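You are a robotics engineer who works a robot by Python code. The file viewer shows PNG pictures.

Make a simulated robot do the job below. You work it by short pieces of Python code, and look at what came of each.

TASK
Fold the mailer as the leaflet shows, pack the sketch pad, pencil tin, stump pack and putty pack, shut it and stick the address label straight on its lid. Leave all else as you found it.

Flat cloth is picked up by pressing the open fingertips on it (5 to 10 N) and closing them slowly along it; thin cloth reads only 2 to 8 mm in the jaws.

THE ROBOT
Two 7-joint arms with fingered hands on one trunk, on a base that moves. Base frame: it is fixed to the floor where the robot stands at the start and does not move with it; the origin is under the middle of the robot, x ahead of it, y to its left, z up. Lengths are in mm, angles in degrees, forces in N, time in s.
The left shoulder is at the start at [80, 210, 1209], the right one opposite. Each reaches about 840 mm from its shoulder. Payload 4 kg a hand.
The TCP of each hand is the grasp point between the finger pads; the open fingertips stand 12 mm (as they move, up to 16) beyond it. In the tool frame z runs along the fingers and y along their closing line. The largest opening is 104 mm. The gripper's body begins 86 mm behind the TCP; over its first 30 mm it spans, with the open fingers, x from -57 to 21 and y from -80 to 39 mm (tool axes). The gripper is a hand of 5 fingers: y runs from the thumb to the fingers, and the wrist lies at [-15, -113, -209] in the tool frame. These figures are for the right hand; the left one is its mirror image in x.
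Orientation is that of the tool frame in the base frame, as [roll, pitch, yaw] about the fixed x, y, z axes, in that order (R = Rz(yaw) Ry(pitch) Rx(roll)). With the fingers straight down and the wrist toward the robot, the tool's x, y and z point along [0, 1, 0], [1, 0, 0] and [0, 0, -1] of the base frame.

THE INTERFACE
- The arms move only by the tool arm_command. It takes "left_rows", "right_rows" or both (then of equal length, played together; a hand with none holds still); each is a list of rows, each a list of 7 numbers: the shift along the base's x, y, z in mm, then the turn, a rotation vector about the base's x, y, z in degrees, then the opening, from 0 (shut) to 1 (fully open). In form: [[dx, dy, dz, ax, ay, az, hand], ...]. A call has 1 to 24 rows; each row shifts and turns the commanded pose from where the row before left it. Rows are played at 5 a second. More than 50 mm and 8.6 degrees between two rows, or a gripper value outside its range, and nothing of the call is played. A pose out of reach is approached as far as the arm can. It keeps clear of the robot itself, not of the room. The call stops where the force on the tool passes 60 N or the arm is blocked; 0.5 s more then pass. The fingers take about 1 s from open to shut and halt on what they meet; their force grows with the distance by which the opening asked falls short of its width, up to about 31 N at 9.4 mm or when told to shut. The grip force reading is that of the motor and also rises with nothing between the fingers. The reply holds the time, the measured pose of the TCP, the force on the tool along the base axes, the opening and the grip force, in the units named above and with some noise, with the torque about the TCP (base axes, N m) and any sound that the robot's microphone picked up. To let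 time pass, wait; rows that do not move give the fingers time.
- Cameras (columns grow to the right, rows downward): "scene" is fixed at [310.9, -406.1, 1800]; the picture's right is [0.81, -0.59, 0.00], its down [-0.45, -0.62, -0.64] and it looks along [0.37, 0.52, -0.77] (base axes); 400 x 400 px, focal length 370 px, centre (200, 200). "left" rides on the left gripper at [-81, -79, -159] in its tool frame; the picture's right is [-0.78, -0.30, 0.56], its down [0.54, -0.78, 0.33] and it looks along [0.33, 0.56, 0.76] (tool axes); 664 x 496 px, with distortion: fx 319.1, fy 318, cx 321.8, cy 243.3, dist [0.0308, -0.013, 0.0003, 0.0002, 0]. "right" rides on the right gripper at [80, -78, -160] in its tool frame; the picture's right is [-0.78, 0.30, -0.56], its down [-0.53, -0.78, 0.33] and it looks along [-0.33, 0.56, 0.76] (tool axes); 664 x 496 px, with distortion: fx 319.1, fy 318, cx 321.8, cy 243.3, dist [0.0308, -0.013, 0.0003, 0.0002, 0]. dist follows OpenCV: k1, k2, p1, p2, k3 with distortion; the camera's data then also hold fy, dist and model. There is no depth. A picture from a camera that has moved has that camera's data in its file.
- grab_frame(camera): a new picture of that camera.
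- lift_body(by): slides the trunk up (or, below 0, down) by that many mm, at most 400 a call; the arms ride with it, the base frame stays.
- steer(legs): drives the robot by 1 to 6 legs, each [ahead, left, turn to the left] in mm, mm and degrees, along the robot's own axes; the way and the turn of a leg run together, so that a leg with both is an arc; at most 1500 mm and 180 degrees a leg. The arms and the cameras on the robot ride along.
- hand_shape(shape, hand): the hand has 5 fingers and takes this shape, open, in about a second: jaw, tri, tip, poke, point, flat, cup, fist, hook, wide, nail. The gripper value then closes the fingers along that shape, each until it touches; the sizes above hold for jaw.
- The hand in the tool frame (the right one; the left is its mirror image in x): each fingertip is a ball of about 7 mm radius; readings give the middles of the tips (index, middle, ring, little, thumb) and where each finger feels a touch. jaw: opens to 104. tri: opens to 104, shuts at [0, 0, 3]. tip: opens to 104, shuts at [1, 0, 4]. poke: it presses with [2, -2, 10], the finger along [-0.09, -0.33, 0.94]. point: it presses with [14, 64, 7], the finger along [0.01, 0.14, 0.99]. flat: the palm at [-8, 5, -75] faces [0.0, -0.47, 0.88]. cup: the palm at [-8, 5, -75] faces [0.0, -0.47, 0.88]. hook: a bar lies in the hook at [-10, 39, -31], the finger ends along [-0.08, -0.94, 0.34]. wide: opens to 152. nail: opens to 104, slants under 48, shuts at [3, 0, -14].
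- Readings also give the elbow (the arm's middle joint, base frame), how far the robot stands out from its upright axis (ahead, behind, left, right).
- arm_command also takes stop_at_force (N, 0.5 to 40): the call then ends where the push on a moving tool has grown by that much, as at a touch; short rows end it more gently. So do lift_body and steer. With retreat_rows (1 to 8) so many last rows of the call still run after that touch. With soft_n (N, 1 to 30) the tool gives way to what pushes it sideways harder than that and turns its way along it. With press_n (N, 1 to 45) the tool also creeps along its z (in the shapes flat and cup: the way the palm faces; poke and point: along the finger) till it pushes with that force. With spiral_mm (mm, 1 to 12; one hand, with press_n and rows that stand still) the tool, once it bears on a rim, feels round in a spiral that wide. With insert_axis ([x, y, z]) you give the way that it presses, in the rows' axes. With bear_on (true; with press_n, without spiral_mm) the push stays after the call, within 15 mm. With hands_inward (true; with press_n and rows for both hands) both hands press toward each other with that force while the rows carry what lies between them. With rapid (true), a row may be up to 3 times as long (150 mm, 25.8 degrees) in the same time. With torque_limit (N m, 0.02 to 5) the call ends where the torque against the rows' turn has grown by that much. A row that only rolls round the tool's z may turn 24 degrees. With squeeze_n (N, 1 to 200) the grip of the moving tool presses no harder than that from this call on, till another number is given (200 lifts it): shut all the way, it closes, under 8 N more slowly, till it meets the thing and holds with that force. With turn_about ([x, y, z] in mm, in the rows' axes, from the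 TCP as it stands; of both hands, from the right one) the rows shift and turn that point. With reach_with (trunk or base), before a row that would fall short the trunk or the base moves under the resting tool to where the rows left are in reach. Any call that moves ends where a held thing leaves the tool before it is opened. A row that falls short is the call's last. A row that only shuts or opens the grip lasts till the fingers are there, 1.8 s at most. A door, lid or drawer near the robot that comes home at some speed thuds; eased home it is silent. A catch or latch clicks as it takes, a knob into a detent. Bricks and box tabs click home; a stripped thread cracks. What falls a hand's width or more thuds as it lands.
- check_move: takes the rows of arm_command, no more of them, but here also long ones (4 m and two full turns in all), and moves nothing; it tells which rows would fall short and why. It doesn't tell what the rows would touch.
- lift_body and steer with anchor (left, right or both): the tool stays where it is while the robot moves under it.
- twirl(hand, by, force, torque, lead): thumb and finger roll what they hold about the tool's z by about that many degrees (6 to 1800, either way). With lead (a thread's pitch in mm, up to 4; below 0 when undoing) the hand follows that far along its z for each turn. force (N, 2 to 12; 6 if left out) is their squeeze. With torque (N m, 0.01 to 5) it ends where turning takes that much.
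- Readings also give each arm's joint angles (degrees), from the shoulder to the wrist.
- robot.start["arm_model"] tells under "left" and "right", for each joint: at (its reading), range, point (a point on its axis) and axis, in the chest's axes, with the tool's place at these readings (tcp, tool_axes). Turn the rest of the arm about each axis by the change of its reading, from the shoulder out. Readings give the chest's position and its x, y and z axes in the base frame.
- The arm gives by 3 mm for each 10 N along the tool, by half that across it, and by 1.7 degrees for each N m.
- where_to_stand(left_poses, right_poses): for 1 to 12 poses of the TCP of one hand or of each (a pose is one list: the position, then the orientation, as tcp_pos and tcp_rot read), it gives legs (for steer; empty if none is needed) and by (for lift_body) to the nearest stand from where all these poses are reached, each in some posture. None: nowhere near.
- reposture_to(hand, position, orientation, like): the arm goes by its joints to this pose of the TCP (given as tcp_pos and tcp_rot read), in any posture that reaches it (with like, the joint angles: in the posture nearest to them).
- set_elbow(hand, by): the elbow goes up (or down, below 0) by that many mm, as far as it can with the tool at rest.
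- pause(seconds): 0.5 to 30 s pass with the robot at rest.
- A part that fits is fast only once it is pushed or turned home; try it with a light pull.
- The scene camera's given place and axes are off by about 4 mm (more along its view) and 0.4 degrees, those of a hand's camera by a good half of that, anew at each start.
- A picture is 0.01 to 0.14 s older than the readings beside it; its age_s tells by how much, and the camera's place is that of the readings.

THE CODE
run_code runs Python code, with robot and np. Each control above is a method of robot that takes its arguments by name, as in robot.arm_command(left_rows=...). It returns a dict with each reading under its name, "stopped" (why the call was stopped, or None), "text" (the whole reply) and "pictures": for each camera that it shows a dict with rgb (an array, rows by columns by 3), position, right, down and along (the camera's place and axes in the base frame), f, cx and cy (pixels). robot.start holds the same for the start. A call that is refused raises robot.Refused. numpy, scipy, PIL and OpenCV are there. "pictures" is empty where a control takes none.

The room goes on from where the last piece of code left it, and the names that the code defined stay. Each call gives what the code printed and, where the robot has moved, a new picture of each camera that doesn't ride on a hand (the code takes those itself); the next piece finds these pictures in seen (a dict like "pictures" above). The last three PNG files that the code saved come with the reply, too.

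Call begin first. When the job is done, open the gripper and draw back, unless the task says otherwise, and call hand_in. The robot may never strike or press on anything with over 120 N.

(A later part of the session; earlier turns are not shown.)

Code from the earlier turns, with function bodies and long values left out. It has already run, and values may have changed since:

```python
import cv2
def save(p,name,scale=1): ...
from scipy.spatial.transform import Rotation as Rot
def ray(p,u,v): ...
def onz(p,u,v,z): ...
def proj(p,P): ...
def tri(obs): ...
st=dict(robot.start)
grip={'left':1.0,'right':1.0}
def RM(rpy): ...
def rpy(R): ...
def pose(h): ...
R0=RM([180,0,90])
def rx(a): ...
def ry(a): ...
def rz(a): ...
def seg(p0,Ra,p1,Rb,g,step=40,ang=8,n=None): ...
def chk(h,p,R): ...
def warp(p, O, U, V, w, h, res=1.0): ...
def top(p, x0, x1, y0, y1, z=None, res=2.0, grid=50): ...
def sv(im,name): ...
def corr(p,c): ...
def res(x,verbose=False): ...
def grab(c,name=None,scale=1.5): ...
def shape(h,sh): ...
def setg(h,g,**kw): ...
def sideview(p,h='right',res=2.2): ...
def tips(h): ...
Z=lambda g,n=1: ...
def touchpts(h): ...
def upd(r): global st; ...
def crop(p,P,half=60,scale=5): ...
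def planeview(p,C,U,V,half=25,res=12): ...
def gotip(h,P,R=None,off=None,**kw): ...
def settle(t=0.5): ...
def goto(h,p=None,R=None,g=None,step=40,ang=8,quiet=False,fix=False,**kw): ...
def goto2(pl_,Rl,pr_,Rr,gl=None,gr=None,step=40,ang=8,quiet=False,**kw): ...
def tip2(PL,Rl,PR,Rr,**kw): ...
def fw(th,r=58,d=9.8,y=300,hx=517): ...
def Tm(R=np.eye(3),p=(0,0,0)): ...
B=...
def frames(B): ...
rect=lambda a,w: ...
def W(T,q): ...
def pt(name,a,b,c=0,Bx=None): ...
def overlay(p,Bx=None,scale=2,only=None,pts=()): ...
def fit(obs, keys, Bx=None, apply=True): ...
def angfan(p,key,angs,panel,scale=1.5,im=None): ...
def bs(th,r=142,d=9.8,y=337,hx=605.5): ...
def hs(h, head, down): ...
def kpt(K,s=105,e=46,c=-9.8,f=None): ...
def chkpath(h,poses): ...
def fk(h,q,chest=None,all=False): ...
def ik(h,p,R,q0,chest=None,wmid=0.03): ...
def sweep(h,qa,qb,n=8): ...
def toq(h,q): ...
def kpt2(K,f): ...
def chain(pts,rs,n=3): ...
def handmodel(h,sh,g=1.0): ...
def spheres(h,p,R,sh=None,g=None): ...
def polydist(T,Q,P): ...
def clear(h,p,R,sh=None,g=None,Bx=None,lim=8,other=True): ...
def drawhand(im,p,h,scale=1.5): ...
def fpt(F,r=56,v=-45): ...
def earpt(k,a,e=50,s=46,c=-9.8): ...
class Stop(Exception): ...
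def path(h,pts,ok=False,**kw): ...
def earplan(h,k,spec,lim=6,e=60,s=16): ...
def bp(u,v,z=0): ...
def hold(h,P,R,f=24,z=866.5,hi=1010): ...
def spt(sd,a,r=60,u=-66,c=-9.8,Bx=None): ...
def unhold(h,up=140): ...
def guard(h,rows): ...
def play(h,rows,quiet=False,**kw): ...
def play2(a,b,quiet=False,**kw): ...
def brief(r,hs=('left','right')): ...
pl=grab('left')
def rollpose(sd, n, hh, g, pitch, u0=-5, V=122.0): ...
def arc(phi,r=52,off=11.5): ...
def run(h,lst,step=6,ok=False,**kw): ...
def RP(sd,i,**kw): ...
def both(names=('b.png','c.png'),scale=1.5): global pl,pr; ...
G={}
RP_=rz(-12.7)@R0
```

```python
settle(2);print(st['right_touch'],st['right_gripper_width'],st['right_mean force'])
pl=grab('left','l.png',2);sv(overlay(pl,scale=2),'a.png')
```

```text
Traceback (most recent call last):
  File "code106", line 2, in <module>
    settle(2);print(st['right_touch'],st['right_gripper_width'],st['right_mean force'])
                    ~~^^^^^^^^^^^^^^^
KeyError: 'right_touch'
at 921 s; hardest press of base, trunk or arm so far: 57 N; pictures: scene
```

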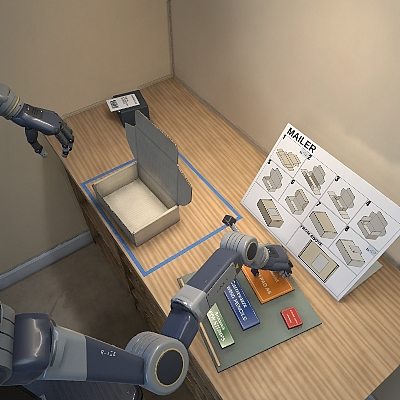

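```python
print(st['text'])
pr=grab('right','r.png');pl=grab('left');sv(overlay(pl,scale=2),'a.png')
```

```text
clock: 921.4
left_tcp_pos: [427.8, 380.3, 1130.8]
left_tcp_rot: [179.8, 0.3, 59.9]
left_force: [-0.5, 0.1, -0.8]
left_mean force: [0.18, -0.19, 0.07]
left_torque: [0.0, -0.01, 0.02]
left_gripper_width: 35.9
left_gripper_force: 0.1
left_shape: jaw
left_fingertips: [[-5.8, 25.6, 3.5], [10.8, 24.9, 3.7], [27.5, 25.6, 1.4], [41.5, 27.8, -11.6], [0.0, -25.7, 2.7]]
left_joint angles: [89.0, 52.1, -54.9, 129.0, 79.3, -100.8, -6.5]
left_elbow: [157.4, 537.0, 1115.9]
right_tcp_pos: [764.6, -118.8, 880.2]
right_tcp_rot: [179.9, 0.2, 77.4]
right_force: [0.6, 0.0, -0.1]
right_mean force: [0.01, -0.1, 0.05]
right_torque: [-0.02, 0.0, 0.02]
right_gripper_width: 43.4
right_gripper_force: 0.1
right_shape: wide
right_fingertips: [[6.2, 28.0, 3.9], [-11.3, 23.0, 3.6], [-27.0, 32.3, -0.9], [-41.9, 30.3, -12.0], [-0.9, -31.7, 3.6]]
right_joint angles: [21.3, 50.3, -56.8, 48.6, 18.1, -52.8, 38.5]
right_elbow: [368.1, -207.3, 1109.2]
trunk travel left (down, up): [-684.0, 156.0]
robot x, y, heading: [86.8, 97.3, -0.2]
stands out: [739.0, 270.0, 512.0, 380.0]
chest position: [87.9, 97.3, 1308.8]
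chest axes: [[1.0, -0.0061, -0.0024], [0.0061, 1.0, -0.0005], [0.0024, 0.0005, 1.0]]
hardest press of base, trunk or arm so far: 57 N
stops so far: 1
at 923 s; hardest press of base, trunk or arm so far: 57 N; pictures: r.png, a.png
```

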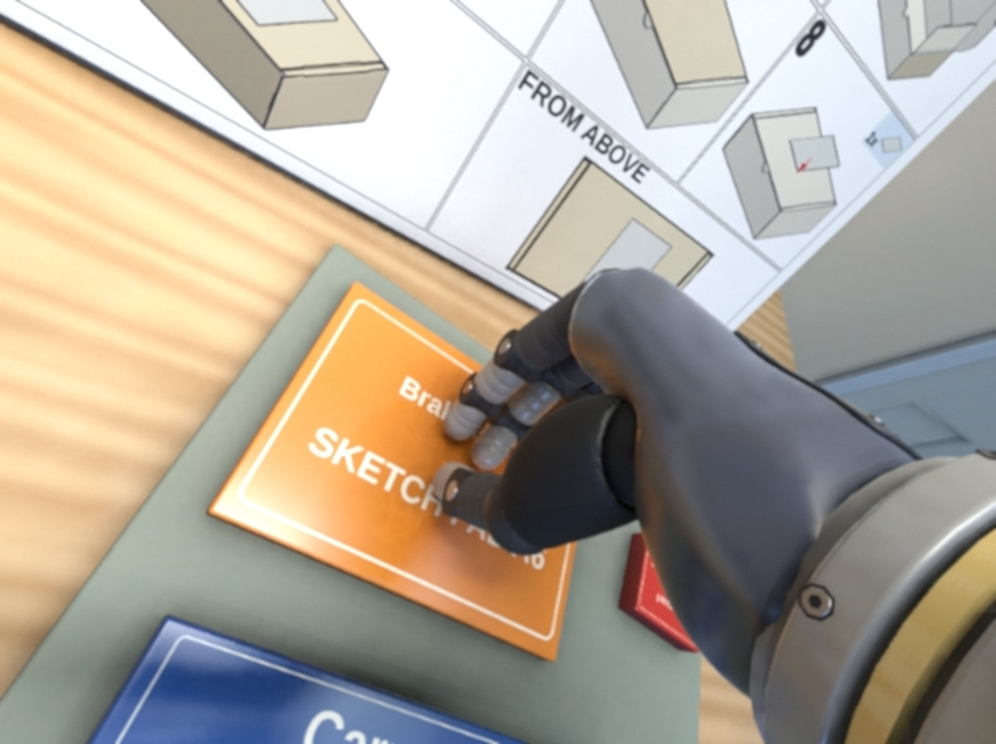

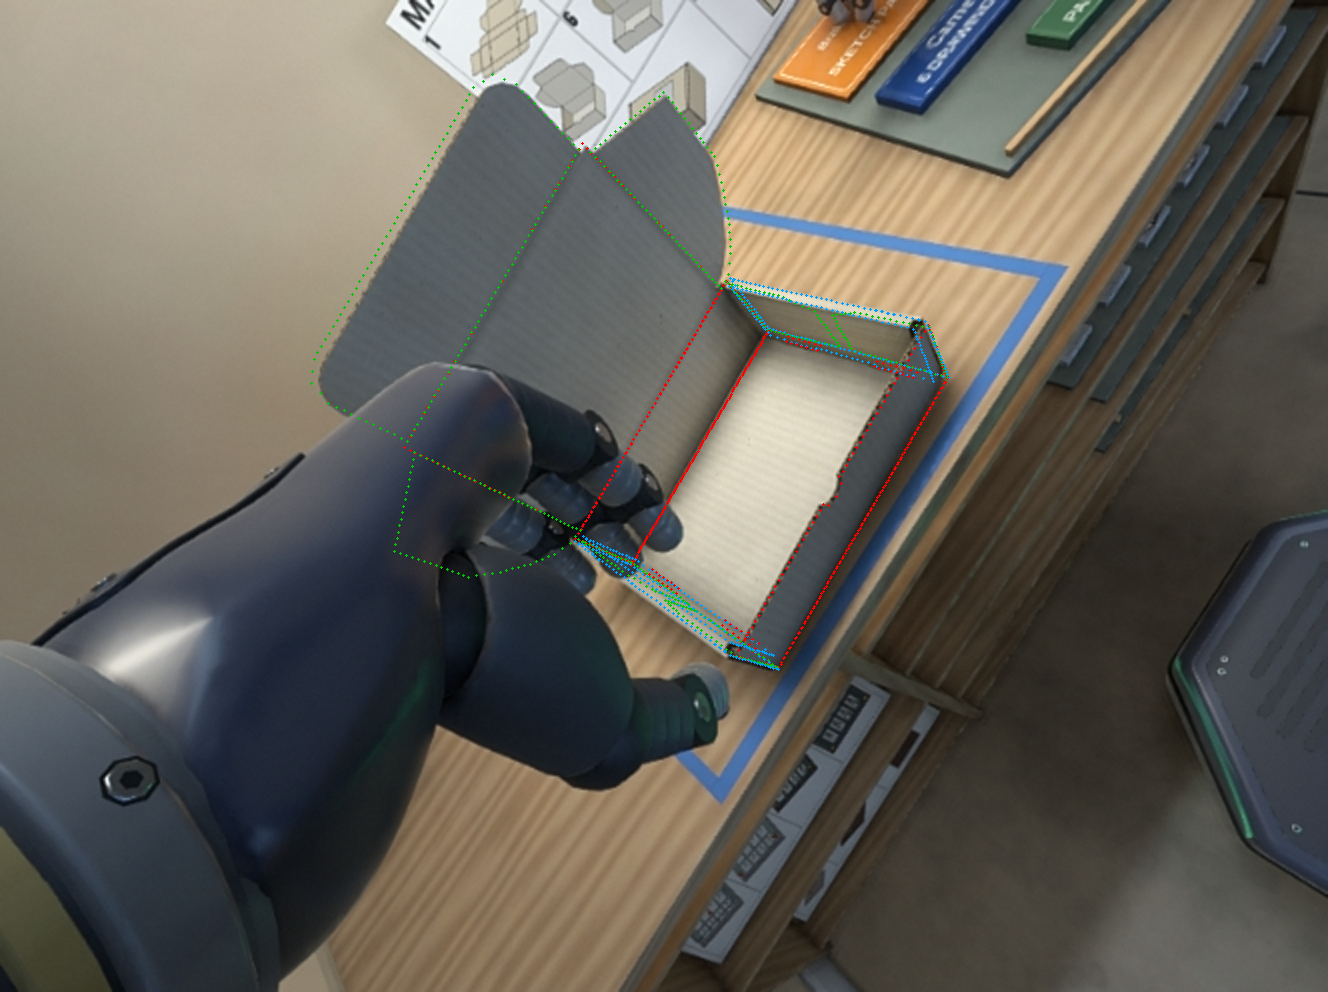

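```python
play('right',Z(117/152,4),quiet=True,squeeze_n=200);settle()
pr=grab('right');im=top(pr,660,880,-240,-10,z=865.4,res=4,grid=25)
for T in tips('right'):cv2.circle(im,(int((-10-T[1])*4),int((880-T[0])*4)),28,(0,255,0),1)
sv(im,'a.png');print(tips('right'))
```

```text
[[ 829.7 -127.2  881. ]
 [ 826.7 -144.   880.2]
 [ 823.4 -159.9  884.5]
 [ 816.6 -173.7  903.9]
 [ 700.  -104.1  882.2]]
at 925 s; hardest press of base, trunk or arm so far: 57 N; pictures: scene, a.png
```

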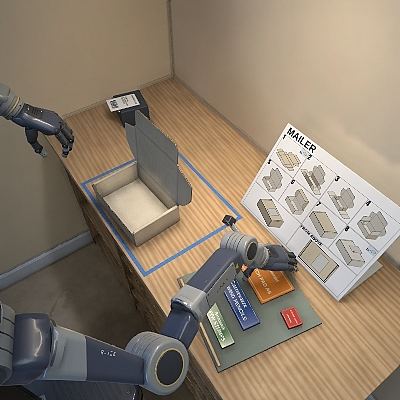

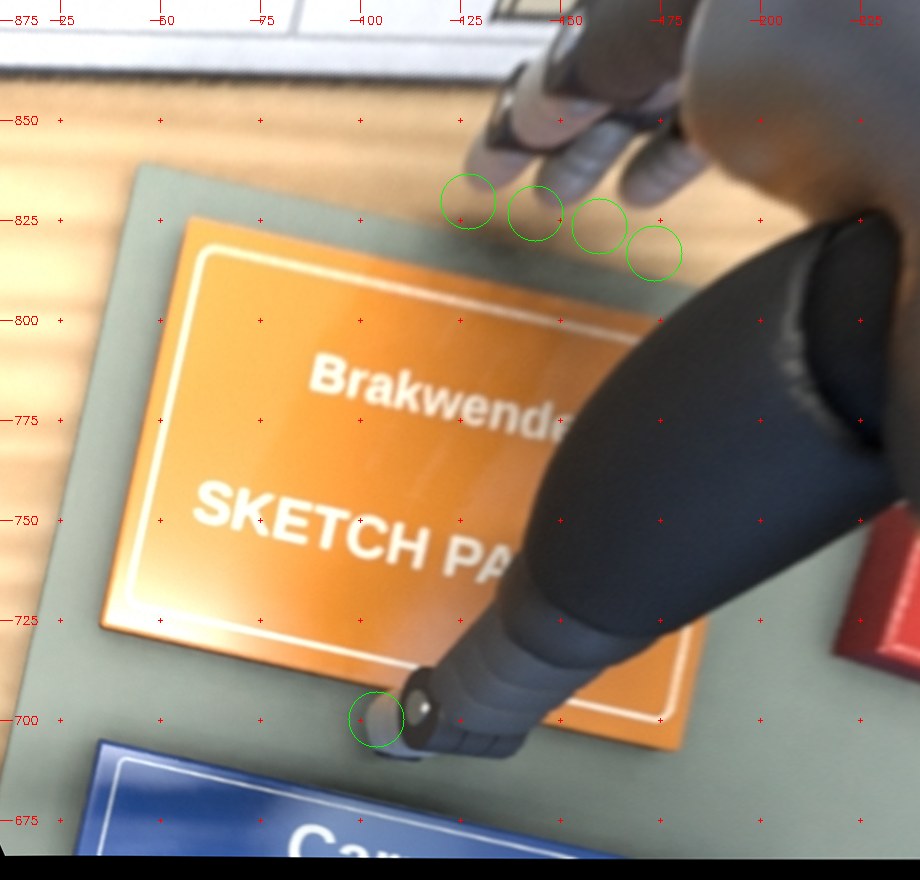

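```python
RP_=rz(-12.3)@R0;gw=117/152
goto('right',[760,-116,870],RP_,g=gw,quiet=True,step=6,stop_at_force=3)
play('right',Z(gw,6),press_n=3,quiet=True);print(pose('right')[0],touchpts('right'))
play('right',Z(95/152,8),press_n=3,squeeze_n=6);print(st.get('right_touch'))
r_=play('right',[[0,0,2,0,0,0,95/152]]*3,quiet=True)
for i in range(6):
    settle(1);print(st['clock'],st.get('right_touch'),st['right_mean force'][2],st['right_gripper_width'],st['right_gripper_force'])
    if not st.get('right_touch'):break
```

```text
[ 760.2 -115.1  865.2] [(1, [824.7, -139.9, 857.1])]
R p [ 762.1 -113.8  868.8] rot [179.5  -0.4  78.2] F [1.1 0.6 2.3] w 102.2 gf 6.4
    left_mean force: [0.05, -0.16, -0.13] / right_mean force: [0.79, 0.08, 4.37] / right_touch: [[6.6, 52.1, 1.7], [-10.1, 64.3, 10.9], [-27.8, 52.2, 2.4], -, [-0.4, -52.8, 2.0]]
[[6.6, 52.1, 1.7], [-10.1, 64.3, 10.9], [-27.8, 52.2, 2.4], None, [-0.4, -52.8, 2.0]]
931.8 [[7.0, 52.2, 2.7], [-11.0, 51.4, 4.2], [-27.2, 51.0, 3.6], None, [-0.7, -52.8, 2.1]] -0.88 101.4 5.9
932.8 [[6.7, 52.5, 1.9], [-10.8, 51.6, 3.7], [-27.4, 52.1, 3.1], None, [0.3, -52.6, 3.0]] -0.57 101.4 6.5
933.8 [[6.8, 52.8, 2.2], [-11.0, 51.8, 4.0], [-26.6, 52.2, 3.3], None, [0.4, -52.5, 3.4]] -1.1 101.4 6.0
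934.8 [[6.6, 51.9, 2.1], [-10.5, 51.5, 4.8], [-27.4, 53.2, 3.2], None, [0.3, -53.3, 3.4]] -0.84 101.4 5.8
935.8 [[5.3, 51.2, 2.0], [-11.1, 52.0, 3.5], [-26.4, 50.6, 2.8], None, [-0.9, -53.0, 0.7]] -0.61 99.2 6.4
936.8 [[5.7, 51.6, 2.3], [-10.9, 51.4, 4.1], [-26.1, 50.5, 3.5], None, [-1.5, -52.7, 1.0]] -0.84 99.2 5.7
at 937 s; hardest press of base, trunk or arm so far: 57 N; pictures: scene
```

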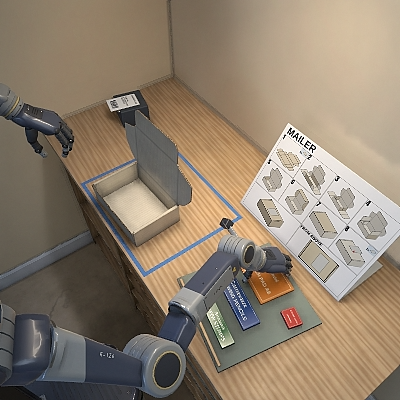

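```python
for i in range(5):
    settle(2);print(st['clock'],st.get('right_touch'),st['right_mean force'][2],st['right_gripper_width'],st['right_gripper_force'],st['right_fingertips'][4],st['right_fingertips'][1])
    if not st.get('right_touch'):break
pr=grab('right','r.png')
```

```text
938.8 [[6.1, 51.6, 1.8], [-10.5, 52.2, 3.7], [-27.1, 51.2, 2.7], None, [-0.4, -53.6, 2.1]] -0.35 103.7 6.0 [0.1, -58.9, 2.2] [-10.7, 56.9, 4.1]
940.8 [[6.4, 52.1, 3.5], [-10.1, 52.3, 3.9], [-26.9, 51.7, 4.2], None, [-0.4, -53.4, 2.4]] -0.71 97.4 6.2 [0.1, -58.9, 2.2] [-11.4, 58.0, 4.1]
942.8 [[6.2, 51.7, 2.2], [-10.4, 52.2, 3.6], [-27.6, 52.5, 2.0], None, [0.6, -52.6, 0.8]] -0.47 98.6 5.4 [0.5, -59.4, 1.1] [-11.4, 58.0, 4.1]
944.8 [[6.3, 52.4, 2.1], [-10.5, 52.1, 3.9], [-27.6, 51.7, 2.8], None, [0.1, -53.1, 1.1]] -0.52 98.6 6.2 [0.5, -59.4, 1.1] [-11.4, 58.0, 4.1]
946.8 [[5.5, 52.1, 2.3], [-11.0, 52.0, 4.2], [-28.2, 51.7, 3.1], None, [0.2, -53.2, 1.2]] -0.63 98.6 5.9 [0.5, -59.4, 1.1] [-11.4, 58.0, 4.1]
at 947 s; hardest press of base, trunk or arm so far: 57 N; pictures: scene, r.png
```

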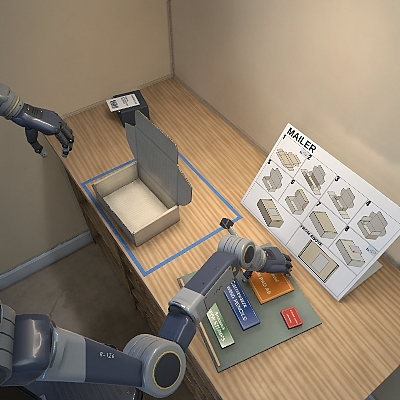

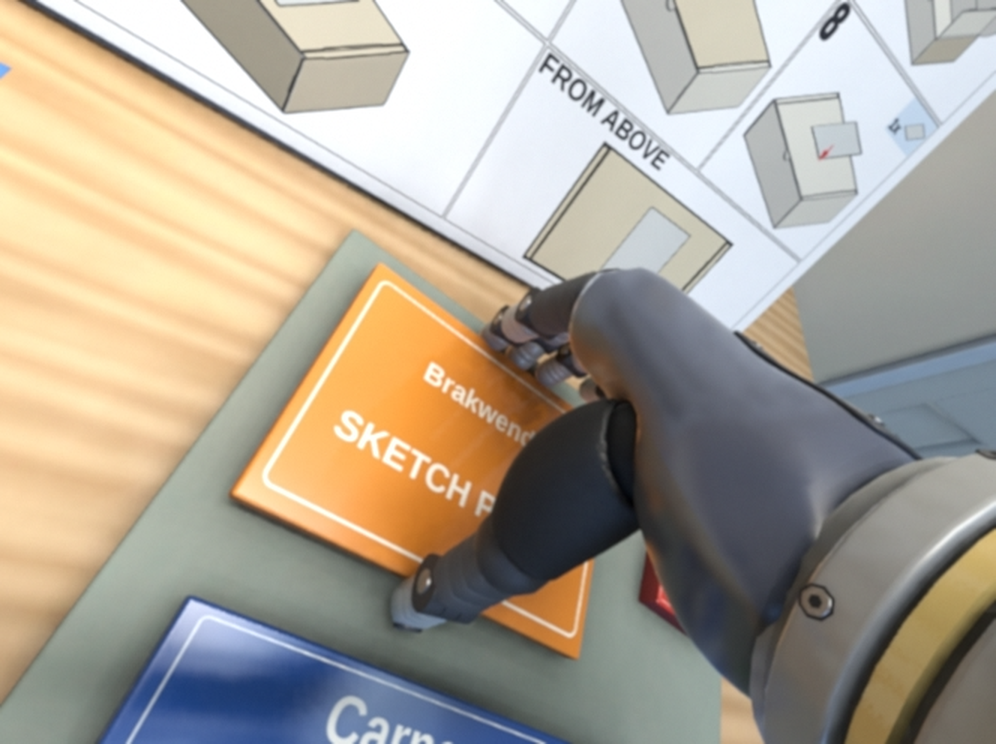

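```python
p,R=pose('right')
Q=np.array([onz(pr,u/1.5,v/1.5,p[2]-2.5) for u,v in((379,264),(231,492),(580,655))]);print((Q-p)@R)
def smooth(h,pts,Rs,v=20,g=None,**kw):
    # eased polyline, v mm per row
    settle();p0,Ra=pose(h);g=grip[h] if g is None else g;rows=[]
    for P,Rb in zip(pts,Rs):
        P=np.array(P,float);d=P-p0;rv=Rot.from_matrix(Rb@Ra.T).as_rotvec(degrees=True)
        n=max(3,int(np.ceil(1.5*np.linalg.norm(d)/v)),int(np.ceil(1.5*np.linalg.norm(rv)/5)))
        t=np.linspace(0,1,n+1);w=np.diff(t*t*(3-2*t))
        rows+=[list(map(float,list(d*k)+list(rv*k)+[g])) for k in w];p0,Ra=P,Rb
    r=play(h,rows,**kw)
    if r['stopped']: raise Stop(r['stopped'][:90])
    return r
RB_=rz(B['yaw'])@R0
smooth('right',[[755,-114,915]],[RP_],v=12,quiet=True)
smooth('right',[[575,-20,955]],[RB_],v=22,quiet=True);print(st.get('right_touch'))
smooth('right',[bp(-8,3,102)],[RB_],v=22);print(st['right_joint angles'])
both()
```

```text
[[ 70.6  52.6   2.9]
 [ 72.  -51.2   2.9]
 [-73.8 -52.    2.1]]
[[6.0, 51.0, 4.9], [-11.3, 50.1, 4.2], None, None, [-0.6, -54.2, 3.1]]
R p [577.5 303.7 952. ] rot [179.9  -0.2  91.9] F [ 0.4  0.5 -0.7] w 97.5 gf 5.9
    right_touch: [[6.6, 52.0, 4.5], [-10.6, 51.7, 4.7], -, -, [-1.1, -53.4, 2.9]]
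[-29.7, 56.5, -57.1, 54.4, 9.2, -80.4, 72.8]
at 959 s; hardest press of base, trunk or arm so far: 57 N; pictures: scene, b.png, c.png
```

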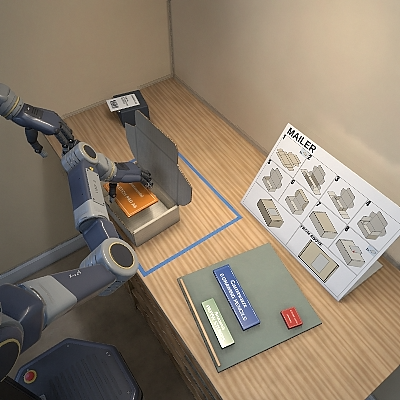

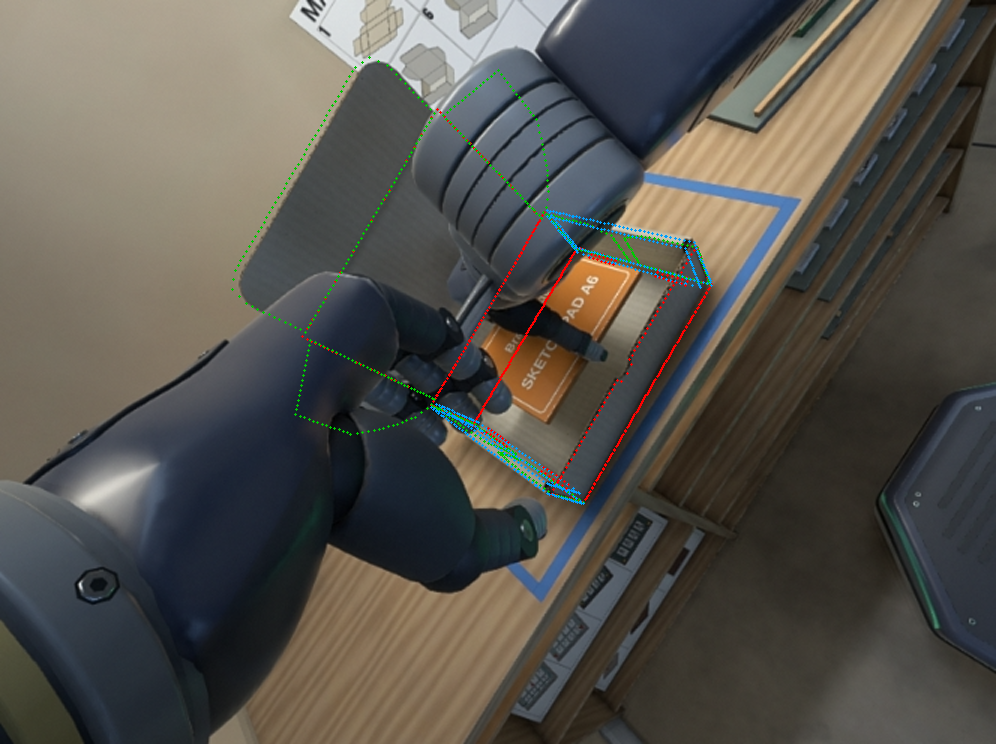

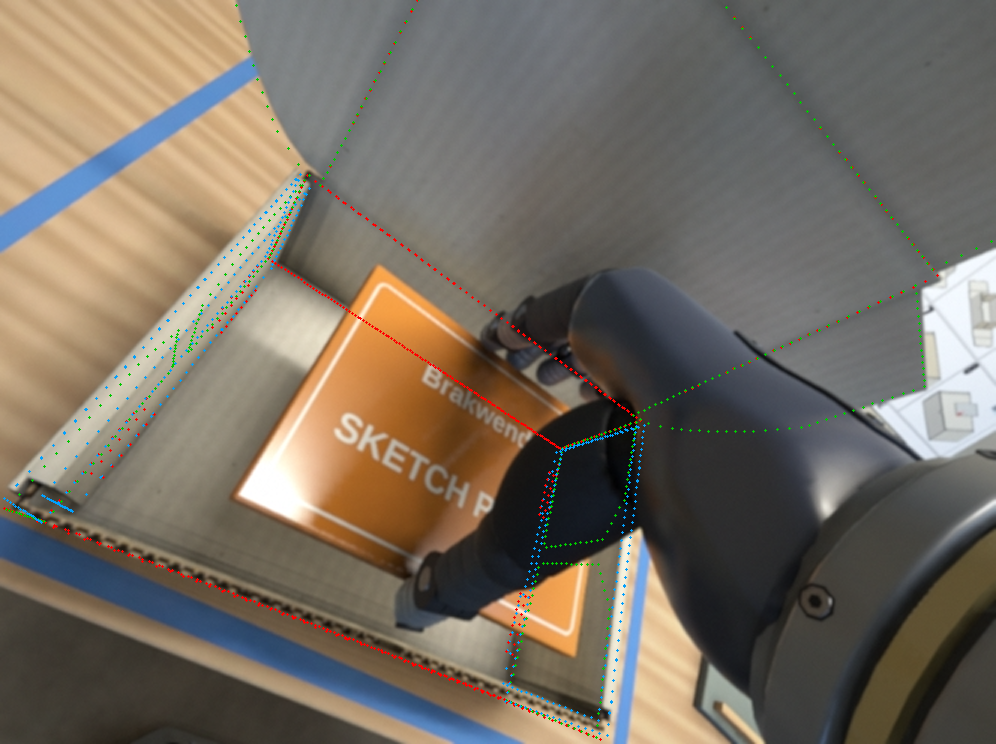

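```python
smooth('right',[bp(0,1,18)],[RB_],v=16,quiet=True)
play('right',[[0,0,-2,0,0,0,95/152]]*6,stop_at_force=2)
play('right',Z(111/152,4),squeeze_n=200,quiet=True);print(tips('right'))
play('right',[[0,0,4,0,0,0,111/152]]*3+[[0,0,12,0,0,0,111/152]]*8,stop_at_force=4,quiet=True)
both()
```

```text
R p [584.7 300.5 877. ] rot [180.   -0.1  91.9] F [-0.3  0.3 -0.2] w 95.9 gf 0.1
    stopped in row 8 (right hand): the held thing left the tool; the commanded pose is now the measured one
Traceback (most recent call last):
  File "code112", line 2, in <module>
    smooth('right',[bp(0,1,18)],[RB_],v=16,quiet=True)
    ~~~~~~^^^^^^^^^^^^^^^^^^^^^^^^^^^^^^^^^^^^^^^^^^^^
  File "code111", line 13, in smooth
    if r['stopped']: raise Stop(r['stopped'][:90])
                     ^^^^^^^^^^^^^^^^^^^^^^^^^^^^^
Stop: stopped in row 8 (right hand): the held thing left the tool; the commanded pose is now the
at 961 s; hardest press of base, trunk or arm so far: 57 N; pictures: scene
```

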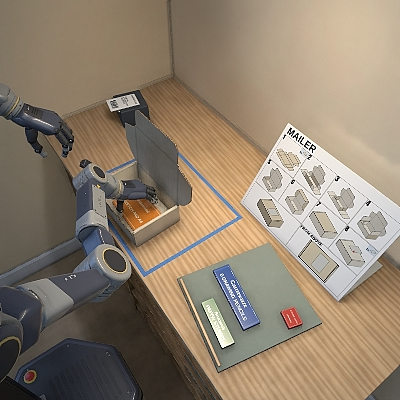

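```python
play('right',[[0,0,12,0,0,0,95/152]]*9,stop_at_force=4,quiet=True,squeeze_n=200)
goto('right',[540,200,1010],rz(20)@R0,quiet=True)
both()
```

```text
at 969 s; hardest press of base, trunk or arm so far: 57 N; pictures: scene, b.png, c.png
```

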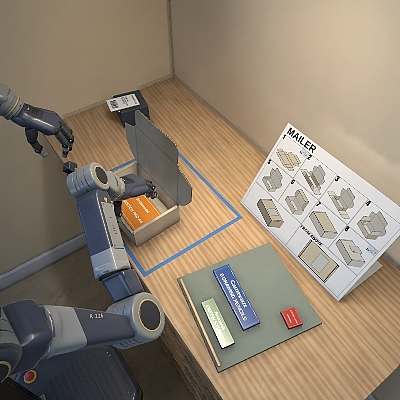

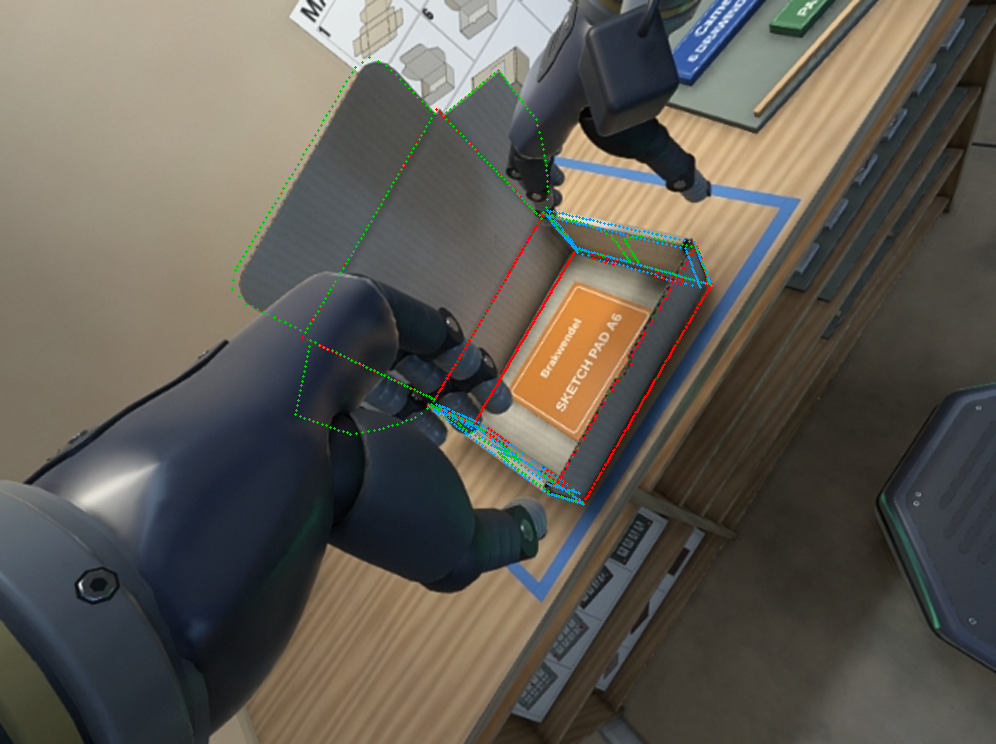

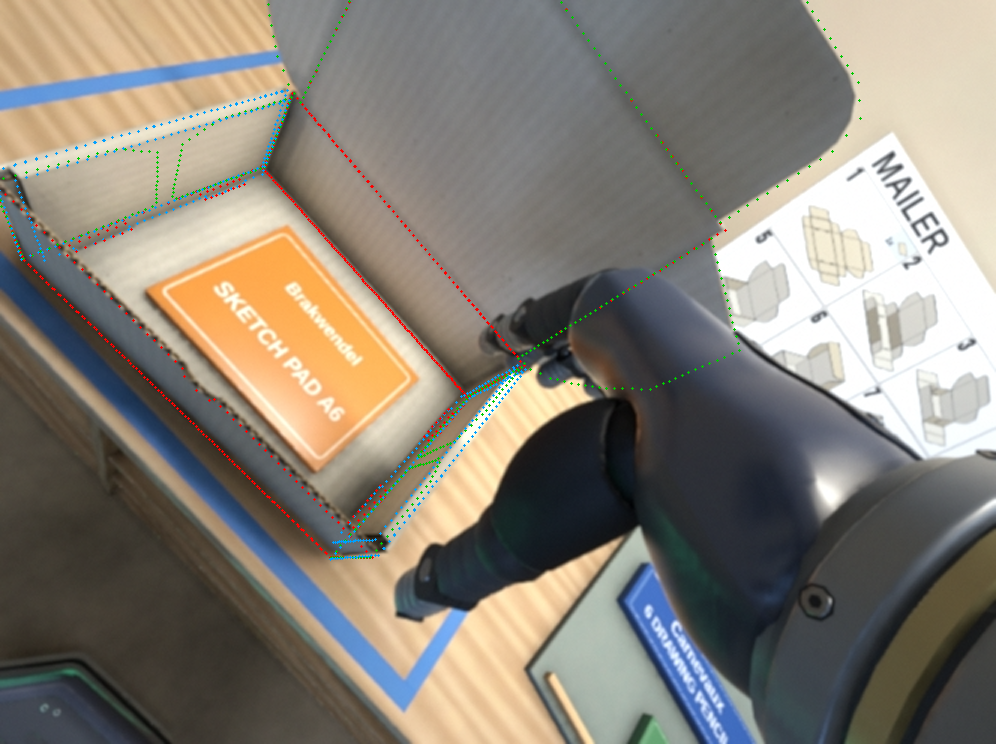

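```python
goto('right',[560,0,1000],rz(0)@R0,quiet=True)
shape('right','jaw')
RT=rz(-12.7)@R0
def hover(k,g,R,dz=35,xo=4,half=110):
    c=G[k]['c'];P=np.array([c[0],c[1],c[2]+dz])+R[:,0]*xo
    goto('right',P,R,g=g,quiet=True);settle()
    global pr
    pr=grab('right');x0,x1,y0,y1=int(c[0]-half*0.7),int(c[0]+half*0.7),int(c[1]-half),int(c[1]+half)
    im=top(pr,x0,x1,y0,y1,z=c[2],res=4,grid=25)
    for T in tips('right'):cv2.circle(im,(int((y1-T[1])*4),int((x1-T[0])*4)),28,(0,255,0),1)
    a=np.radians(G[k]['yaw']);d=np.array([np.cos(a),np.sin(a)]);e=np.array([-d[1],d[0]])
    Q=np.array([c[:2]+d*G[k]['Wd']/2*i+e*G[k]['L']/2*j for i,j in((1,1),(1,-1),(-1,-1),(-1,1))])
    cv2.polylines(im,[np.c_[(y1-Q[:,1])*4,(x1-Q[:,0])*4].astype(np.int32)],True,(255,0,255),1);sv(im,'a.png')
hover('tin',70/104,RT)
```

```text
at 975 s; hardest press of base, trunk or arm so far: 57 N; pictures: scene, a.png
```

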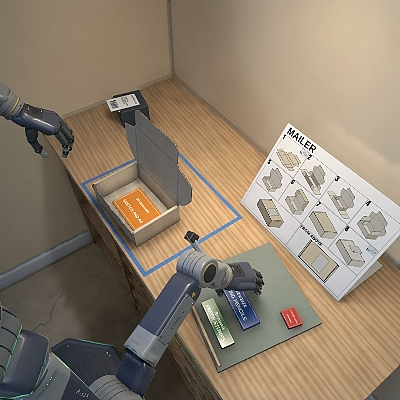

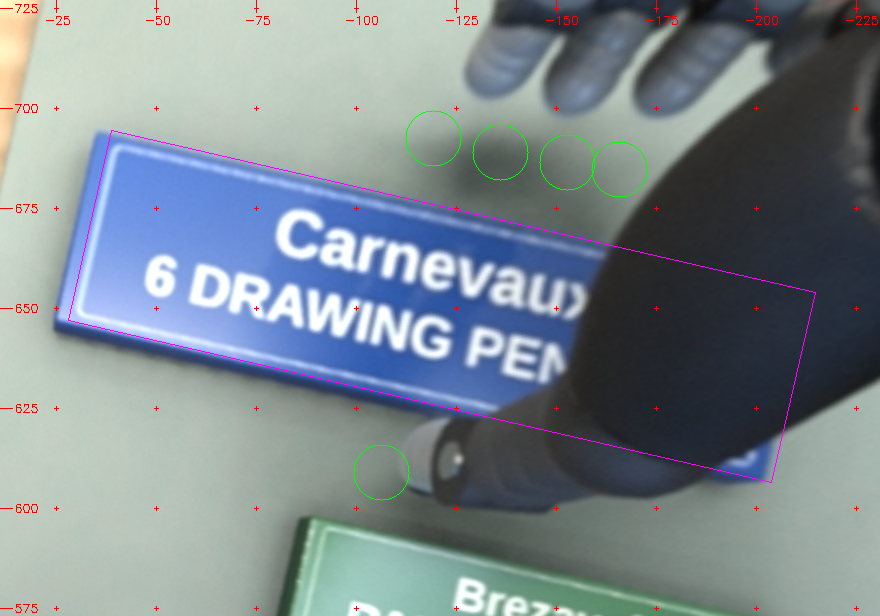

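```python
def pick(P,R,g,w,sq=12):
    r_=goto('right',[P[0],P[1],876],R,g=g,quiet=True,step=6,stop_at_force=3)
    if r_['stopped']: raise Stop('descent')
    play('right',[[0,0,-1.5,0,0,0,g]]*7,stop_at_force=2,quiet=True);print(touchpts('right'))
    play('right',[[0,0,0.8,0,0,0,g]],quiet=True)
    play('right',Z(max(0,(w-12)/104),6),squeeze_n=sq)
    play('right',[[0,0,2,0,0,0,grip['right']]]*3,quiet=True)
    for i in range(3):
        settle(1.2);print(st.get('right_touch'),st['right_mean force'][2],st['right_gripper_width'],st['right_gripper_force'],st['right_torque'])
pick([651.5,-115.5],RT,68/104,50)
```

```text
R p [ 652.3 -116.3  869.4] rot [-179.9    0.    77.4] F [-0.4  1.3  0.9] w 68.4 gf 0.0
    right_touch: [-, [-7.2, 41.0, 12.8], -, -, -] / stopped in row 7 (right hand): the force on the tool changed by as much as was asked; the commanded pose now lies on the row's line, as far along as the tool got
[(1, [690.7, -132.3, 856.5])]
R p [ 651.  -116.6  870.8] rot [-179.9    0.    77.3] F [ 1.6 -0.9 -0.6] w 43.8 gf 12.1
    left_mean force: [0.06, -0.07, -0.21] / right_mean force: [0.24, -0.02, 0.65] / right_touch: [[6.7, 24.5, 3.0], [-11.9, 25.0, 4.4], [-27.9, 23.5, 1.9], -, [0.4, -24.7, 2.5]]
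[[6.2, 24.7, 3.4], [-11.0, 25.0, 4.5], [-26.4, 25.9, 2.3], None, [0.1, -25.1, 2.8]] -0.65 43.8 11.7 [0.03, -0.02, -0.02]
[[5.8, 24.8, 4.1], [-11.3, 25.2, 3.8], [-26.0, 24.9, 2.5], None, [-0.3, -25.7, 3.5]] -0.56 43.8 11.6 [-0.01, -0.01, 0.0]
[[6.3, 24.6, 4.0], [-10.5, 24.9, 4.3], [-26.4, 24.4, 2.1], None, [-0.3, -25.8, 3.0]] -0.59 43.8 12.2 [0.0, 0.0, 0.04]
at 986 s; hardest press of base, trunk or arm so far: 57 N; pictures: scene
```

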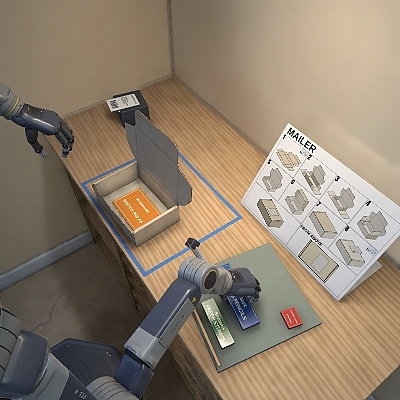

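```python
smooth('right',[[645,-114,915]],[RT],v=14,quiet=True)
smooth('right',[[590,0,960],bp(15,4,105)],[RB_,RB_],v=24);print(st['right_joint angles'])
both()
p,R=pose('right')
```

```text
R p [602.2 304.7 955.9] rot [179.9   0.   91.7] F [ 0.9 -0.3 -1.2] w 44.0 gf 11.8
    right_touch: [[6.1, 25.0, 4.3], [-10.0, 24.7, 3.1], [-28.3, 23.7, 2.1], -, [0.3, -24.5, 2.8]]
[-31.4, 58.2, -52.9, 48.7, 8.1, -77.5, 69.6]
at 996 s; hardest press of base, trunk or arm so far: 57 N; pictures: scene, b.png, c.png
```

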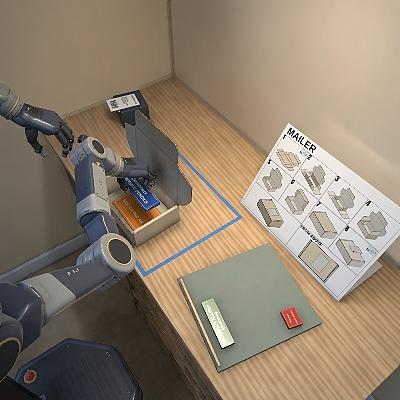

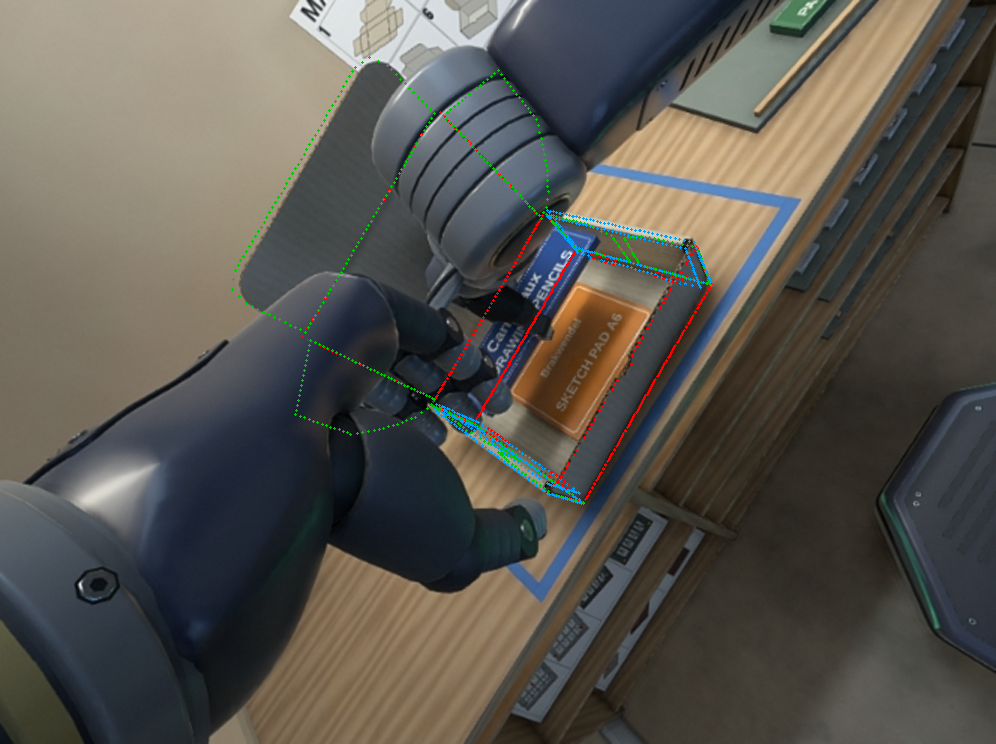

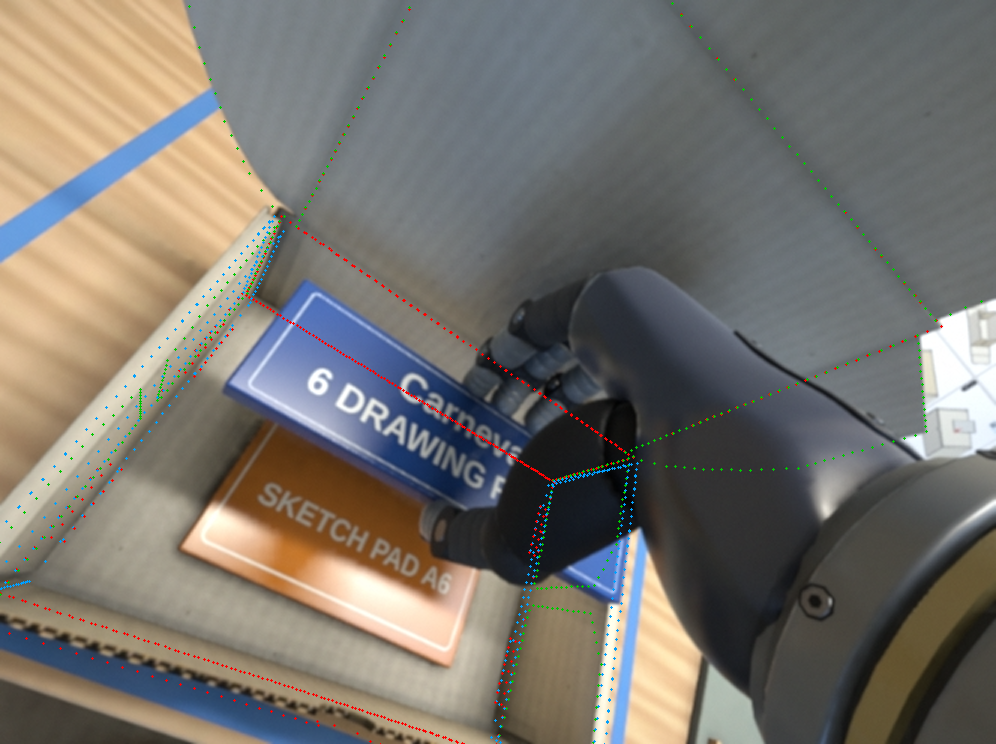

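```python
print(B,G)
print(pose('right'))
both()
```

```text
{'x': 585, 'y': 301, 'yaw': 1.7, 'F': 88, 'K': 87, 'lid': -5.5, 'tuck': 0, 'wL': 0, 'wR': 0, 'eFL': 90, 'eFR': 90, 'eKL': 90, 'eKR': 90, 'sL': 90, 'sR': 90, 'rL': 90, 'rR': 90, 'iL': 90, 'iR': 90, 'pitch': 0, 'z': 852.3} {'pad': {'c': array([ 764.1, -120.2,  865.4]), 'L': np.float64(146.0184767807637), 'Wd': np.float64(101.43051999420726), 'yaw': np.float64(-13.874844799844993)}, 'tin': {'c': array([ 650.4, -121.5,  870.3]), 'L': np.float64(180.5530385429284), 'Wd': np.float64(48.88807409740393), 'yaw': np.float64(-12.954168870241986)}, 'stump': {'c': array([ 566.3, -150.5,  869.8]), 'L': np.float64(126.28874274796816), 'Wd': np.float64(33.71972642885642), 'yaw': np.float64(-13.420320494233508)}, 'putty': {'c': array([ 725.2, -253.8,  872.6]), 'L': np.float64(45.29545566053866), 'Wd': np.float64(37.20626476897747), 'yaw': np.float64(-20.311448825447656)}}
(array([602.4, 304.4, 956.1]), array([[-0.,  1.,  0.],
       [ 1.,  0.,  0.],
       [ 0.,  0., -1.]]))
at 996 s; hardest press of base, trunk or arm so far: 57 N; pictures: scene, b.png, c.png
```

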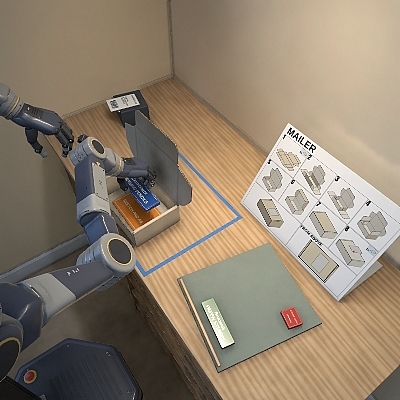

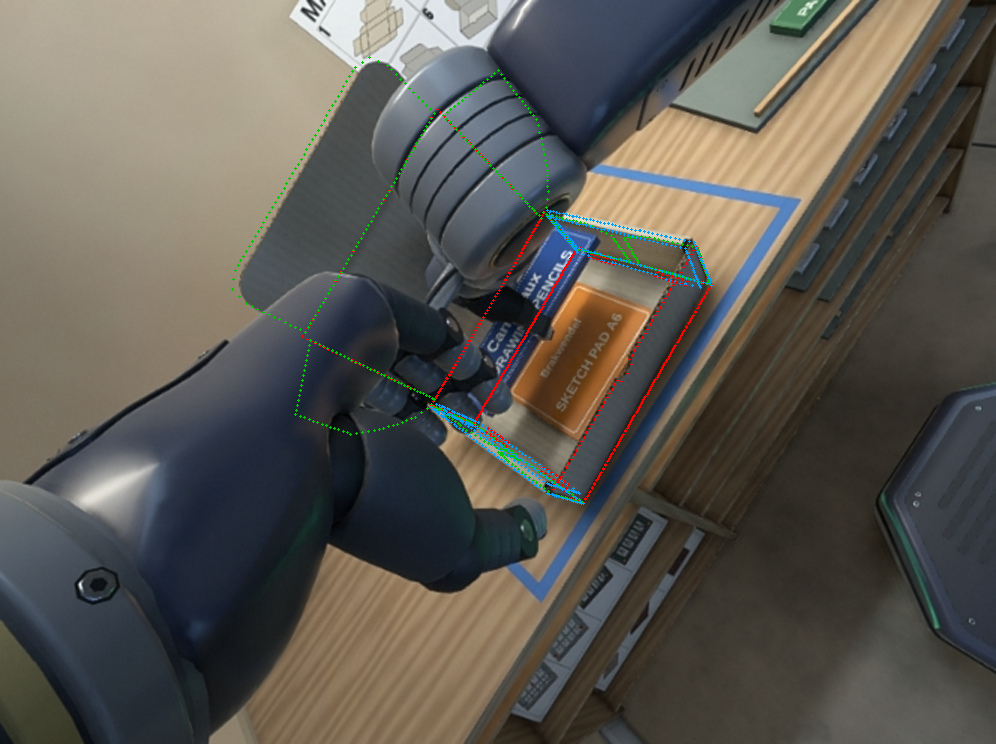

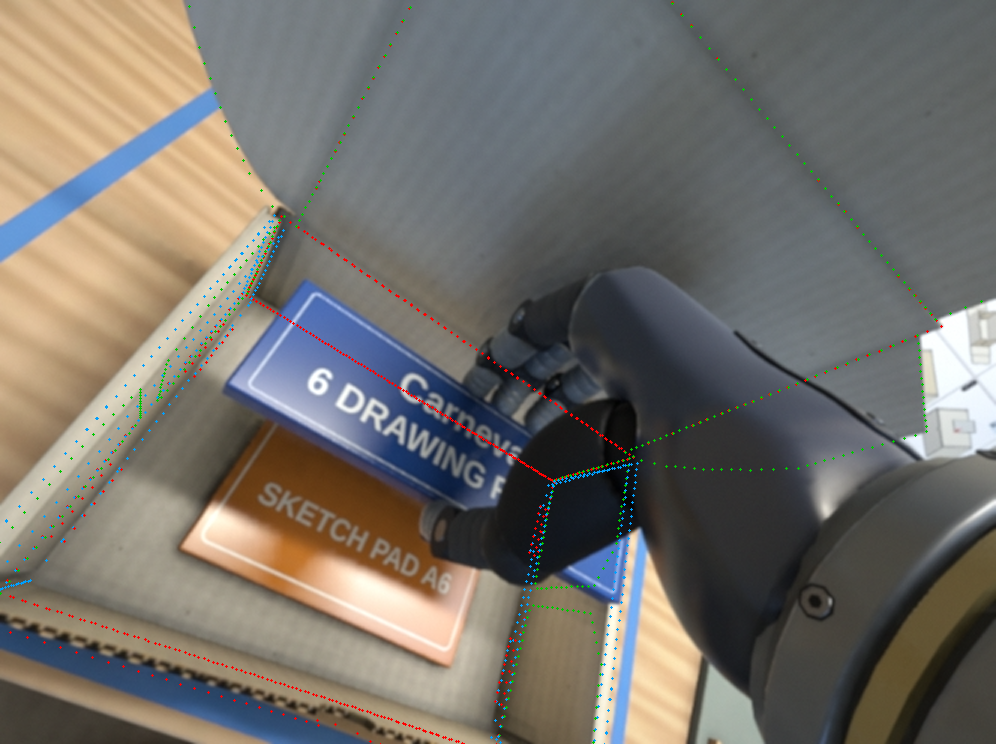

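```python
print(grip, bp(20,4,0))
for z in (930,900,875):
    P=bp(18,4,0);P[2]=z;print(z,clear('right',P,RB_,'jaw',0.5))
```

```text
{'left': 0.35, 'right': 0.36538461538461536} [604.9 305.6 852.3]
930 []
900 []
875 []
at 996 s; hardest press of base, trunk or arm so far: 57 N; pictures: none, as the robot has not moved
```

```python
P=bp(18,4,0)
r=goto('right',[P[0],P[1],882],RB_,step=10,stop_at_force=3)
print(r['stopped'],touchpts('right'))
r=play('right',[[0,0,-1.5,0,0,0,grip['right']]]*8,stop_at_force=2)
print(r['stopped'],touchpts('right'),pose('right')[0])
both()
```

```text
R p [601.1 307.5 882.6] rot [179.9  -0.1  91.7] F [-0.2  0.2 -1. ] w 44.0 gf 12.3
    right_touch: [[6.0, 25.7, 4.6], [-10.6, 25.0, 3.8], [-27.1, 24.5, 1.8], -, [0.0, -26.2, 3.1]]
None [(0, [626.6, 314.3, 878.1]), (1, [626.4, 297.7, 878.8]), (2, [626.4, 281.1, 880.8]), (4, [574.9, 306.7, 879.5])]
R p [601.9 307.2 873.8] rot [179.9   0.   91.7] F [ 0.  -0.4 -0.1] w 44.0 gf 12.0
    right_touch: [[6.1, 26.0, 3.5], [-11.1, 25.3, 3.7], [-27.0, 25.4, 2.0], -, [-0.1, -24.6, 3.2]] / stopped in row 8 (right hand): the force on the tool changed by as much as was asked; the commanded pose now lies on the row's line, as far along as the tool got
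stopped in row 8 (right hand): the force on the tool changed by as much as was asked; the commanded pose now lies on the row's line, as far along as the tool got [(0, [627.7, 314.1, 870.3]), (1, [627.5, 296.9, 870.1]), (2, [628.1, 281.0, 871.8]), (4, [577.3, 306.4, 870.6])] [601.9 307.2 873.8]
at 1003 s; hardest press of base, trunk or arm so far: 57 N; pictures: scene, b.png, c.png
```

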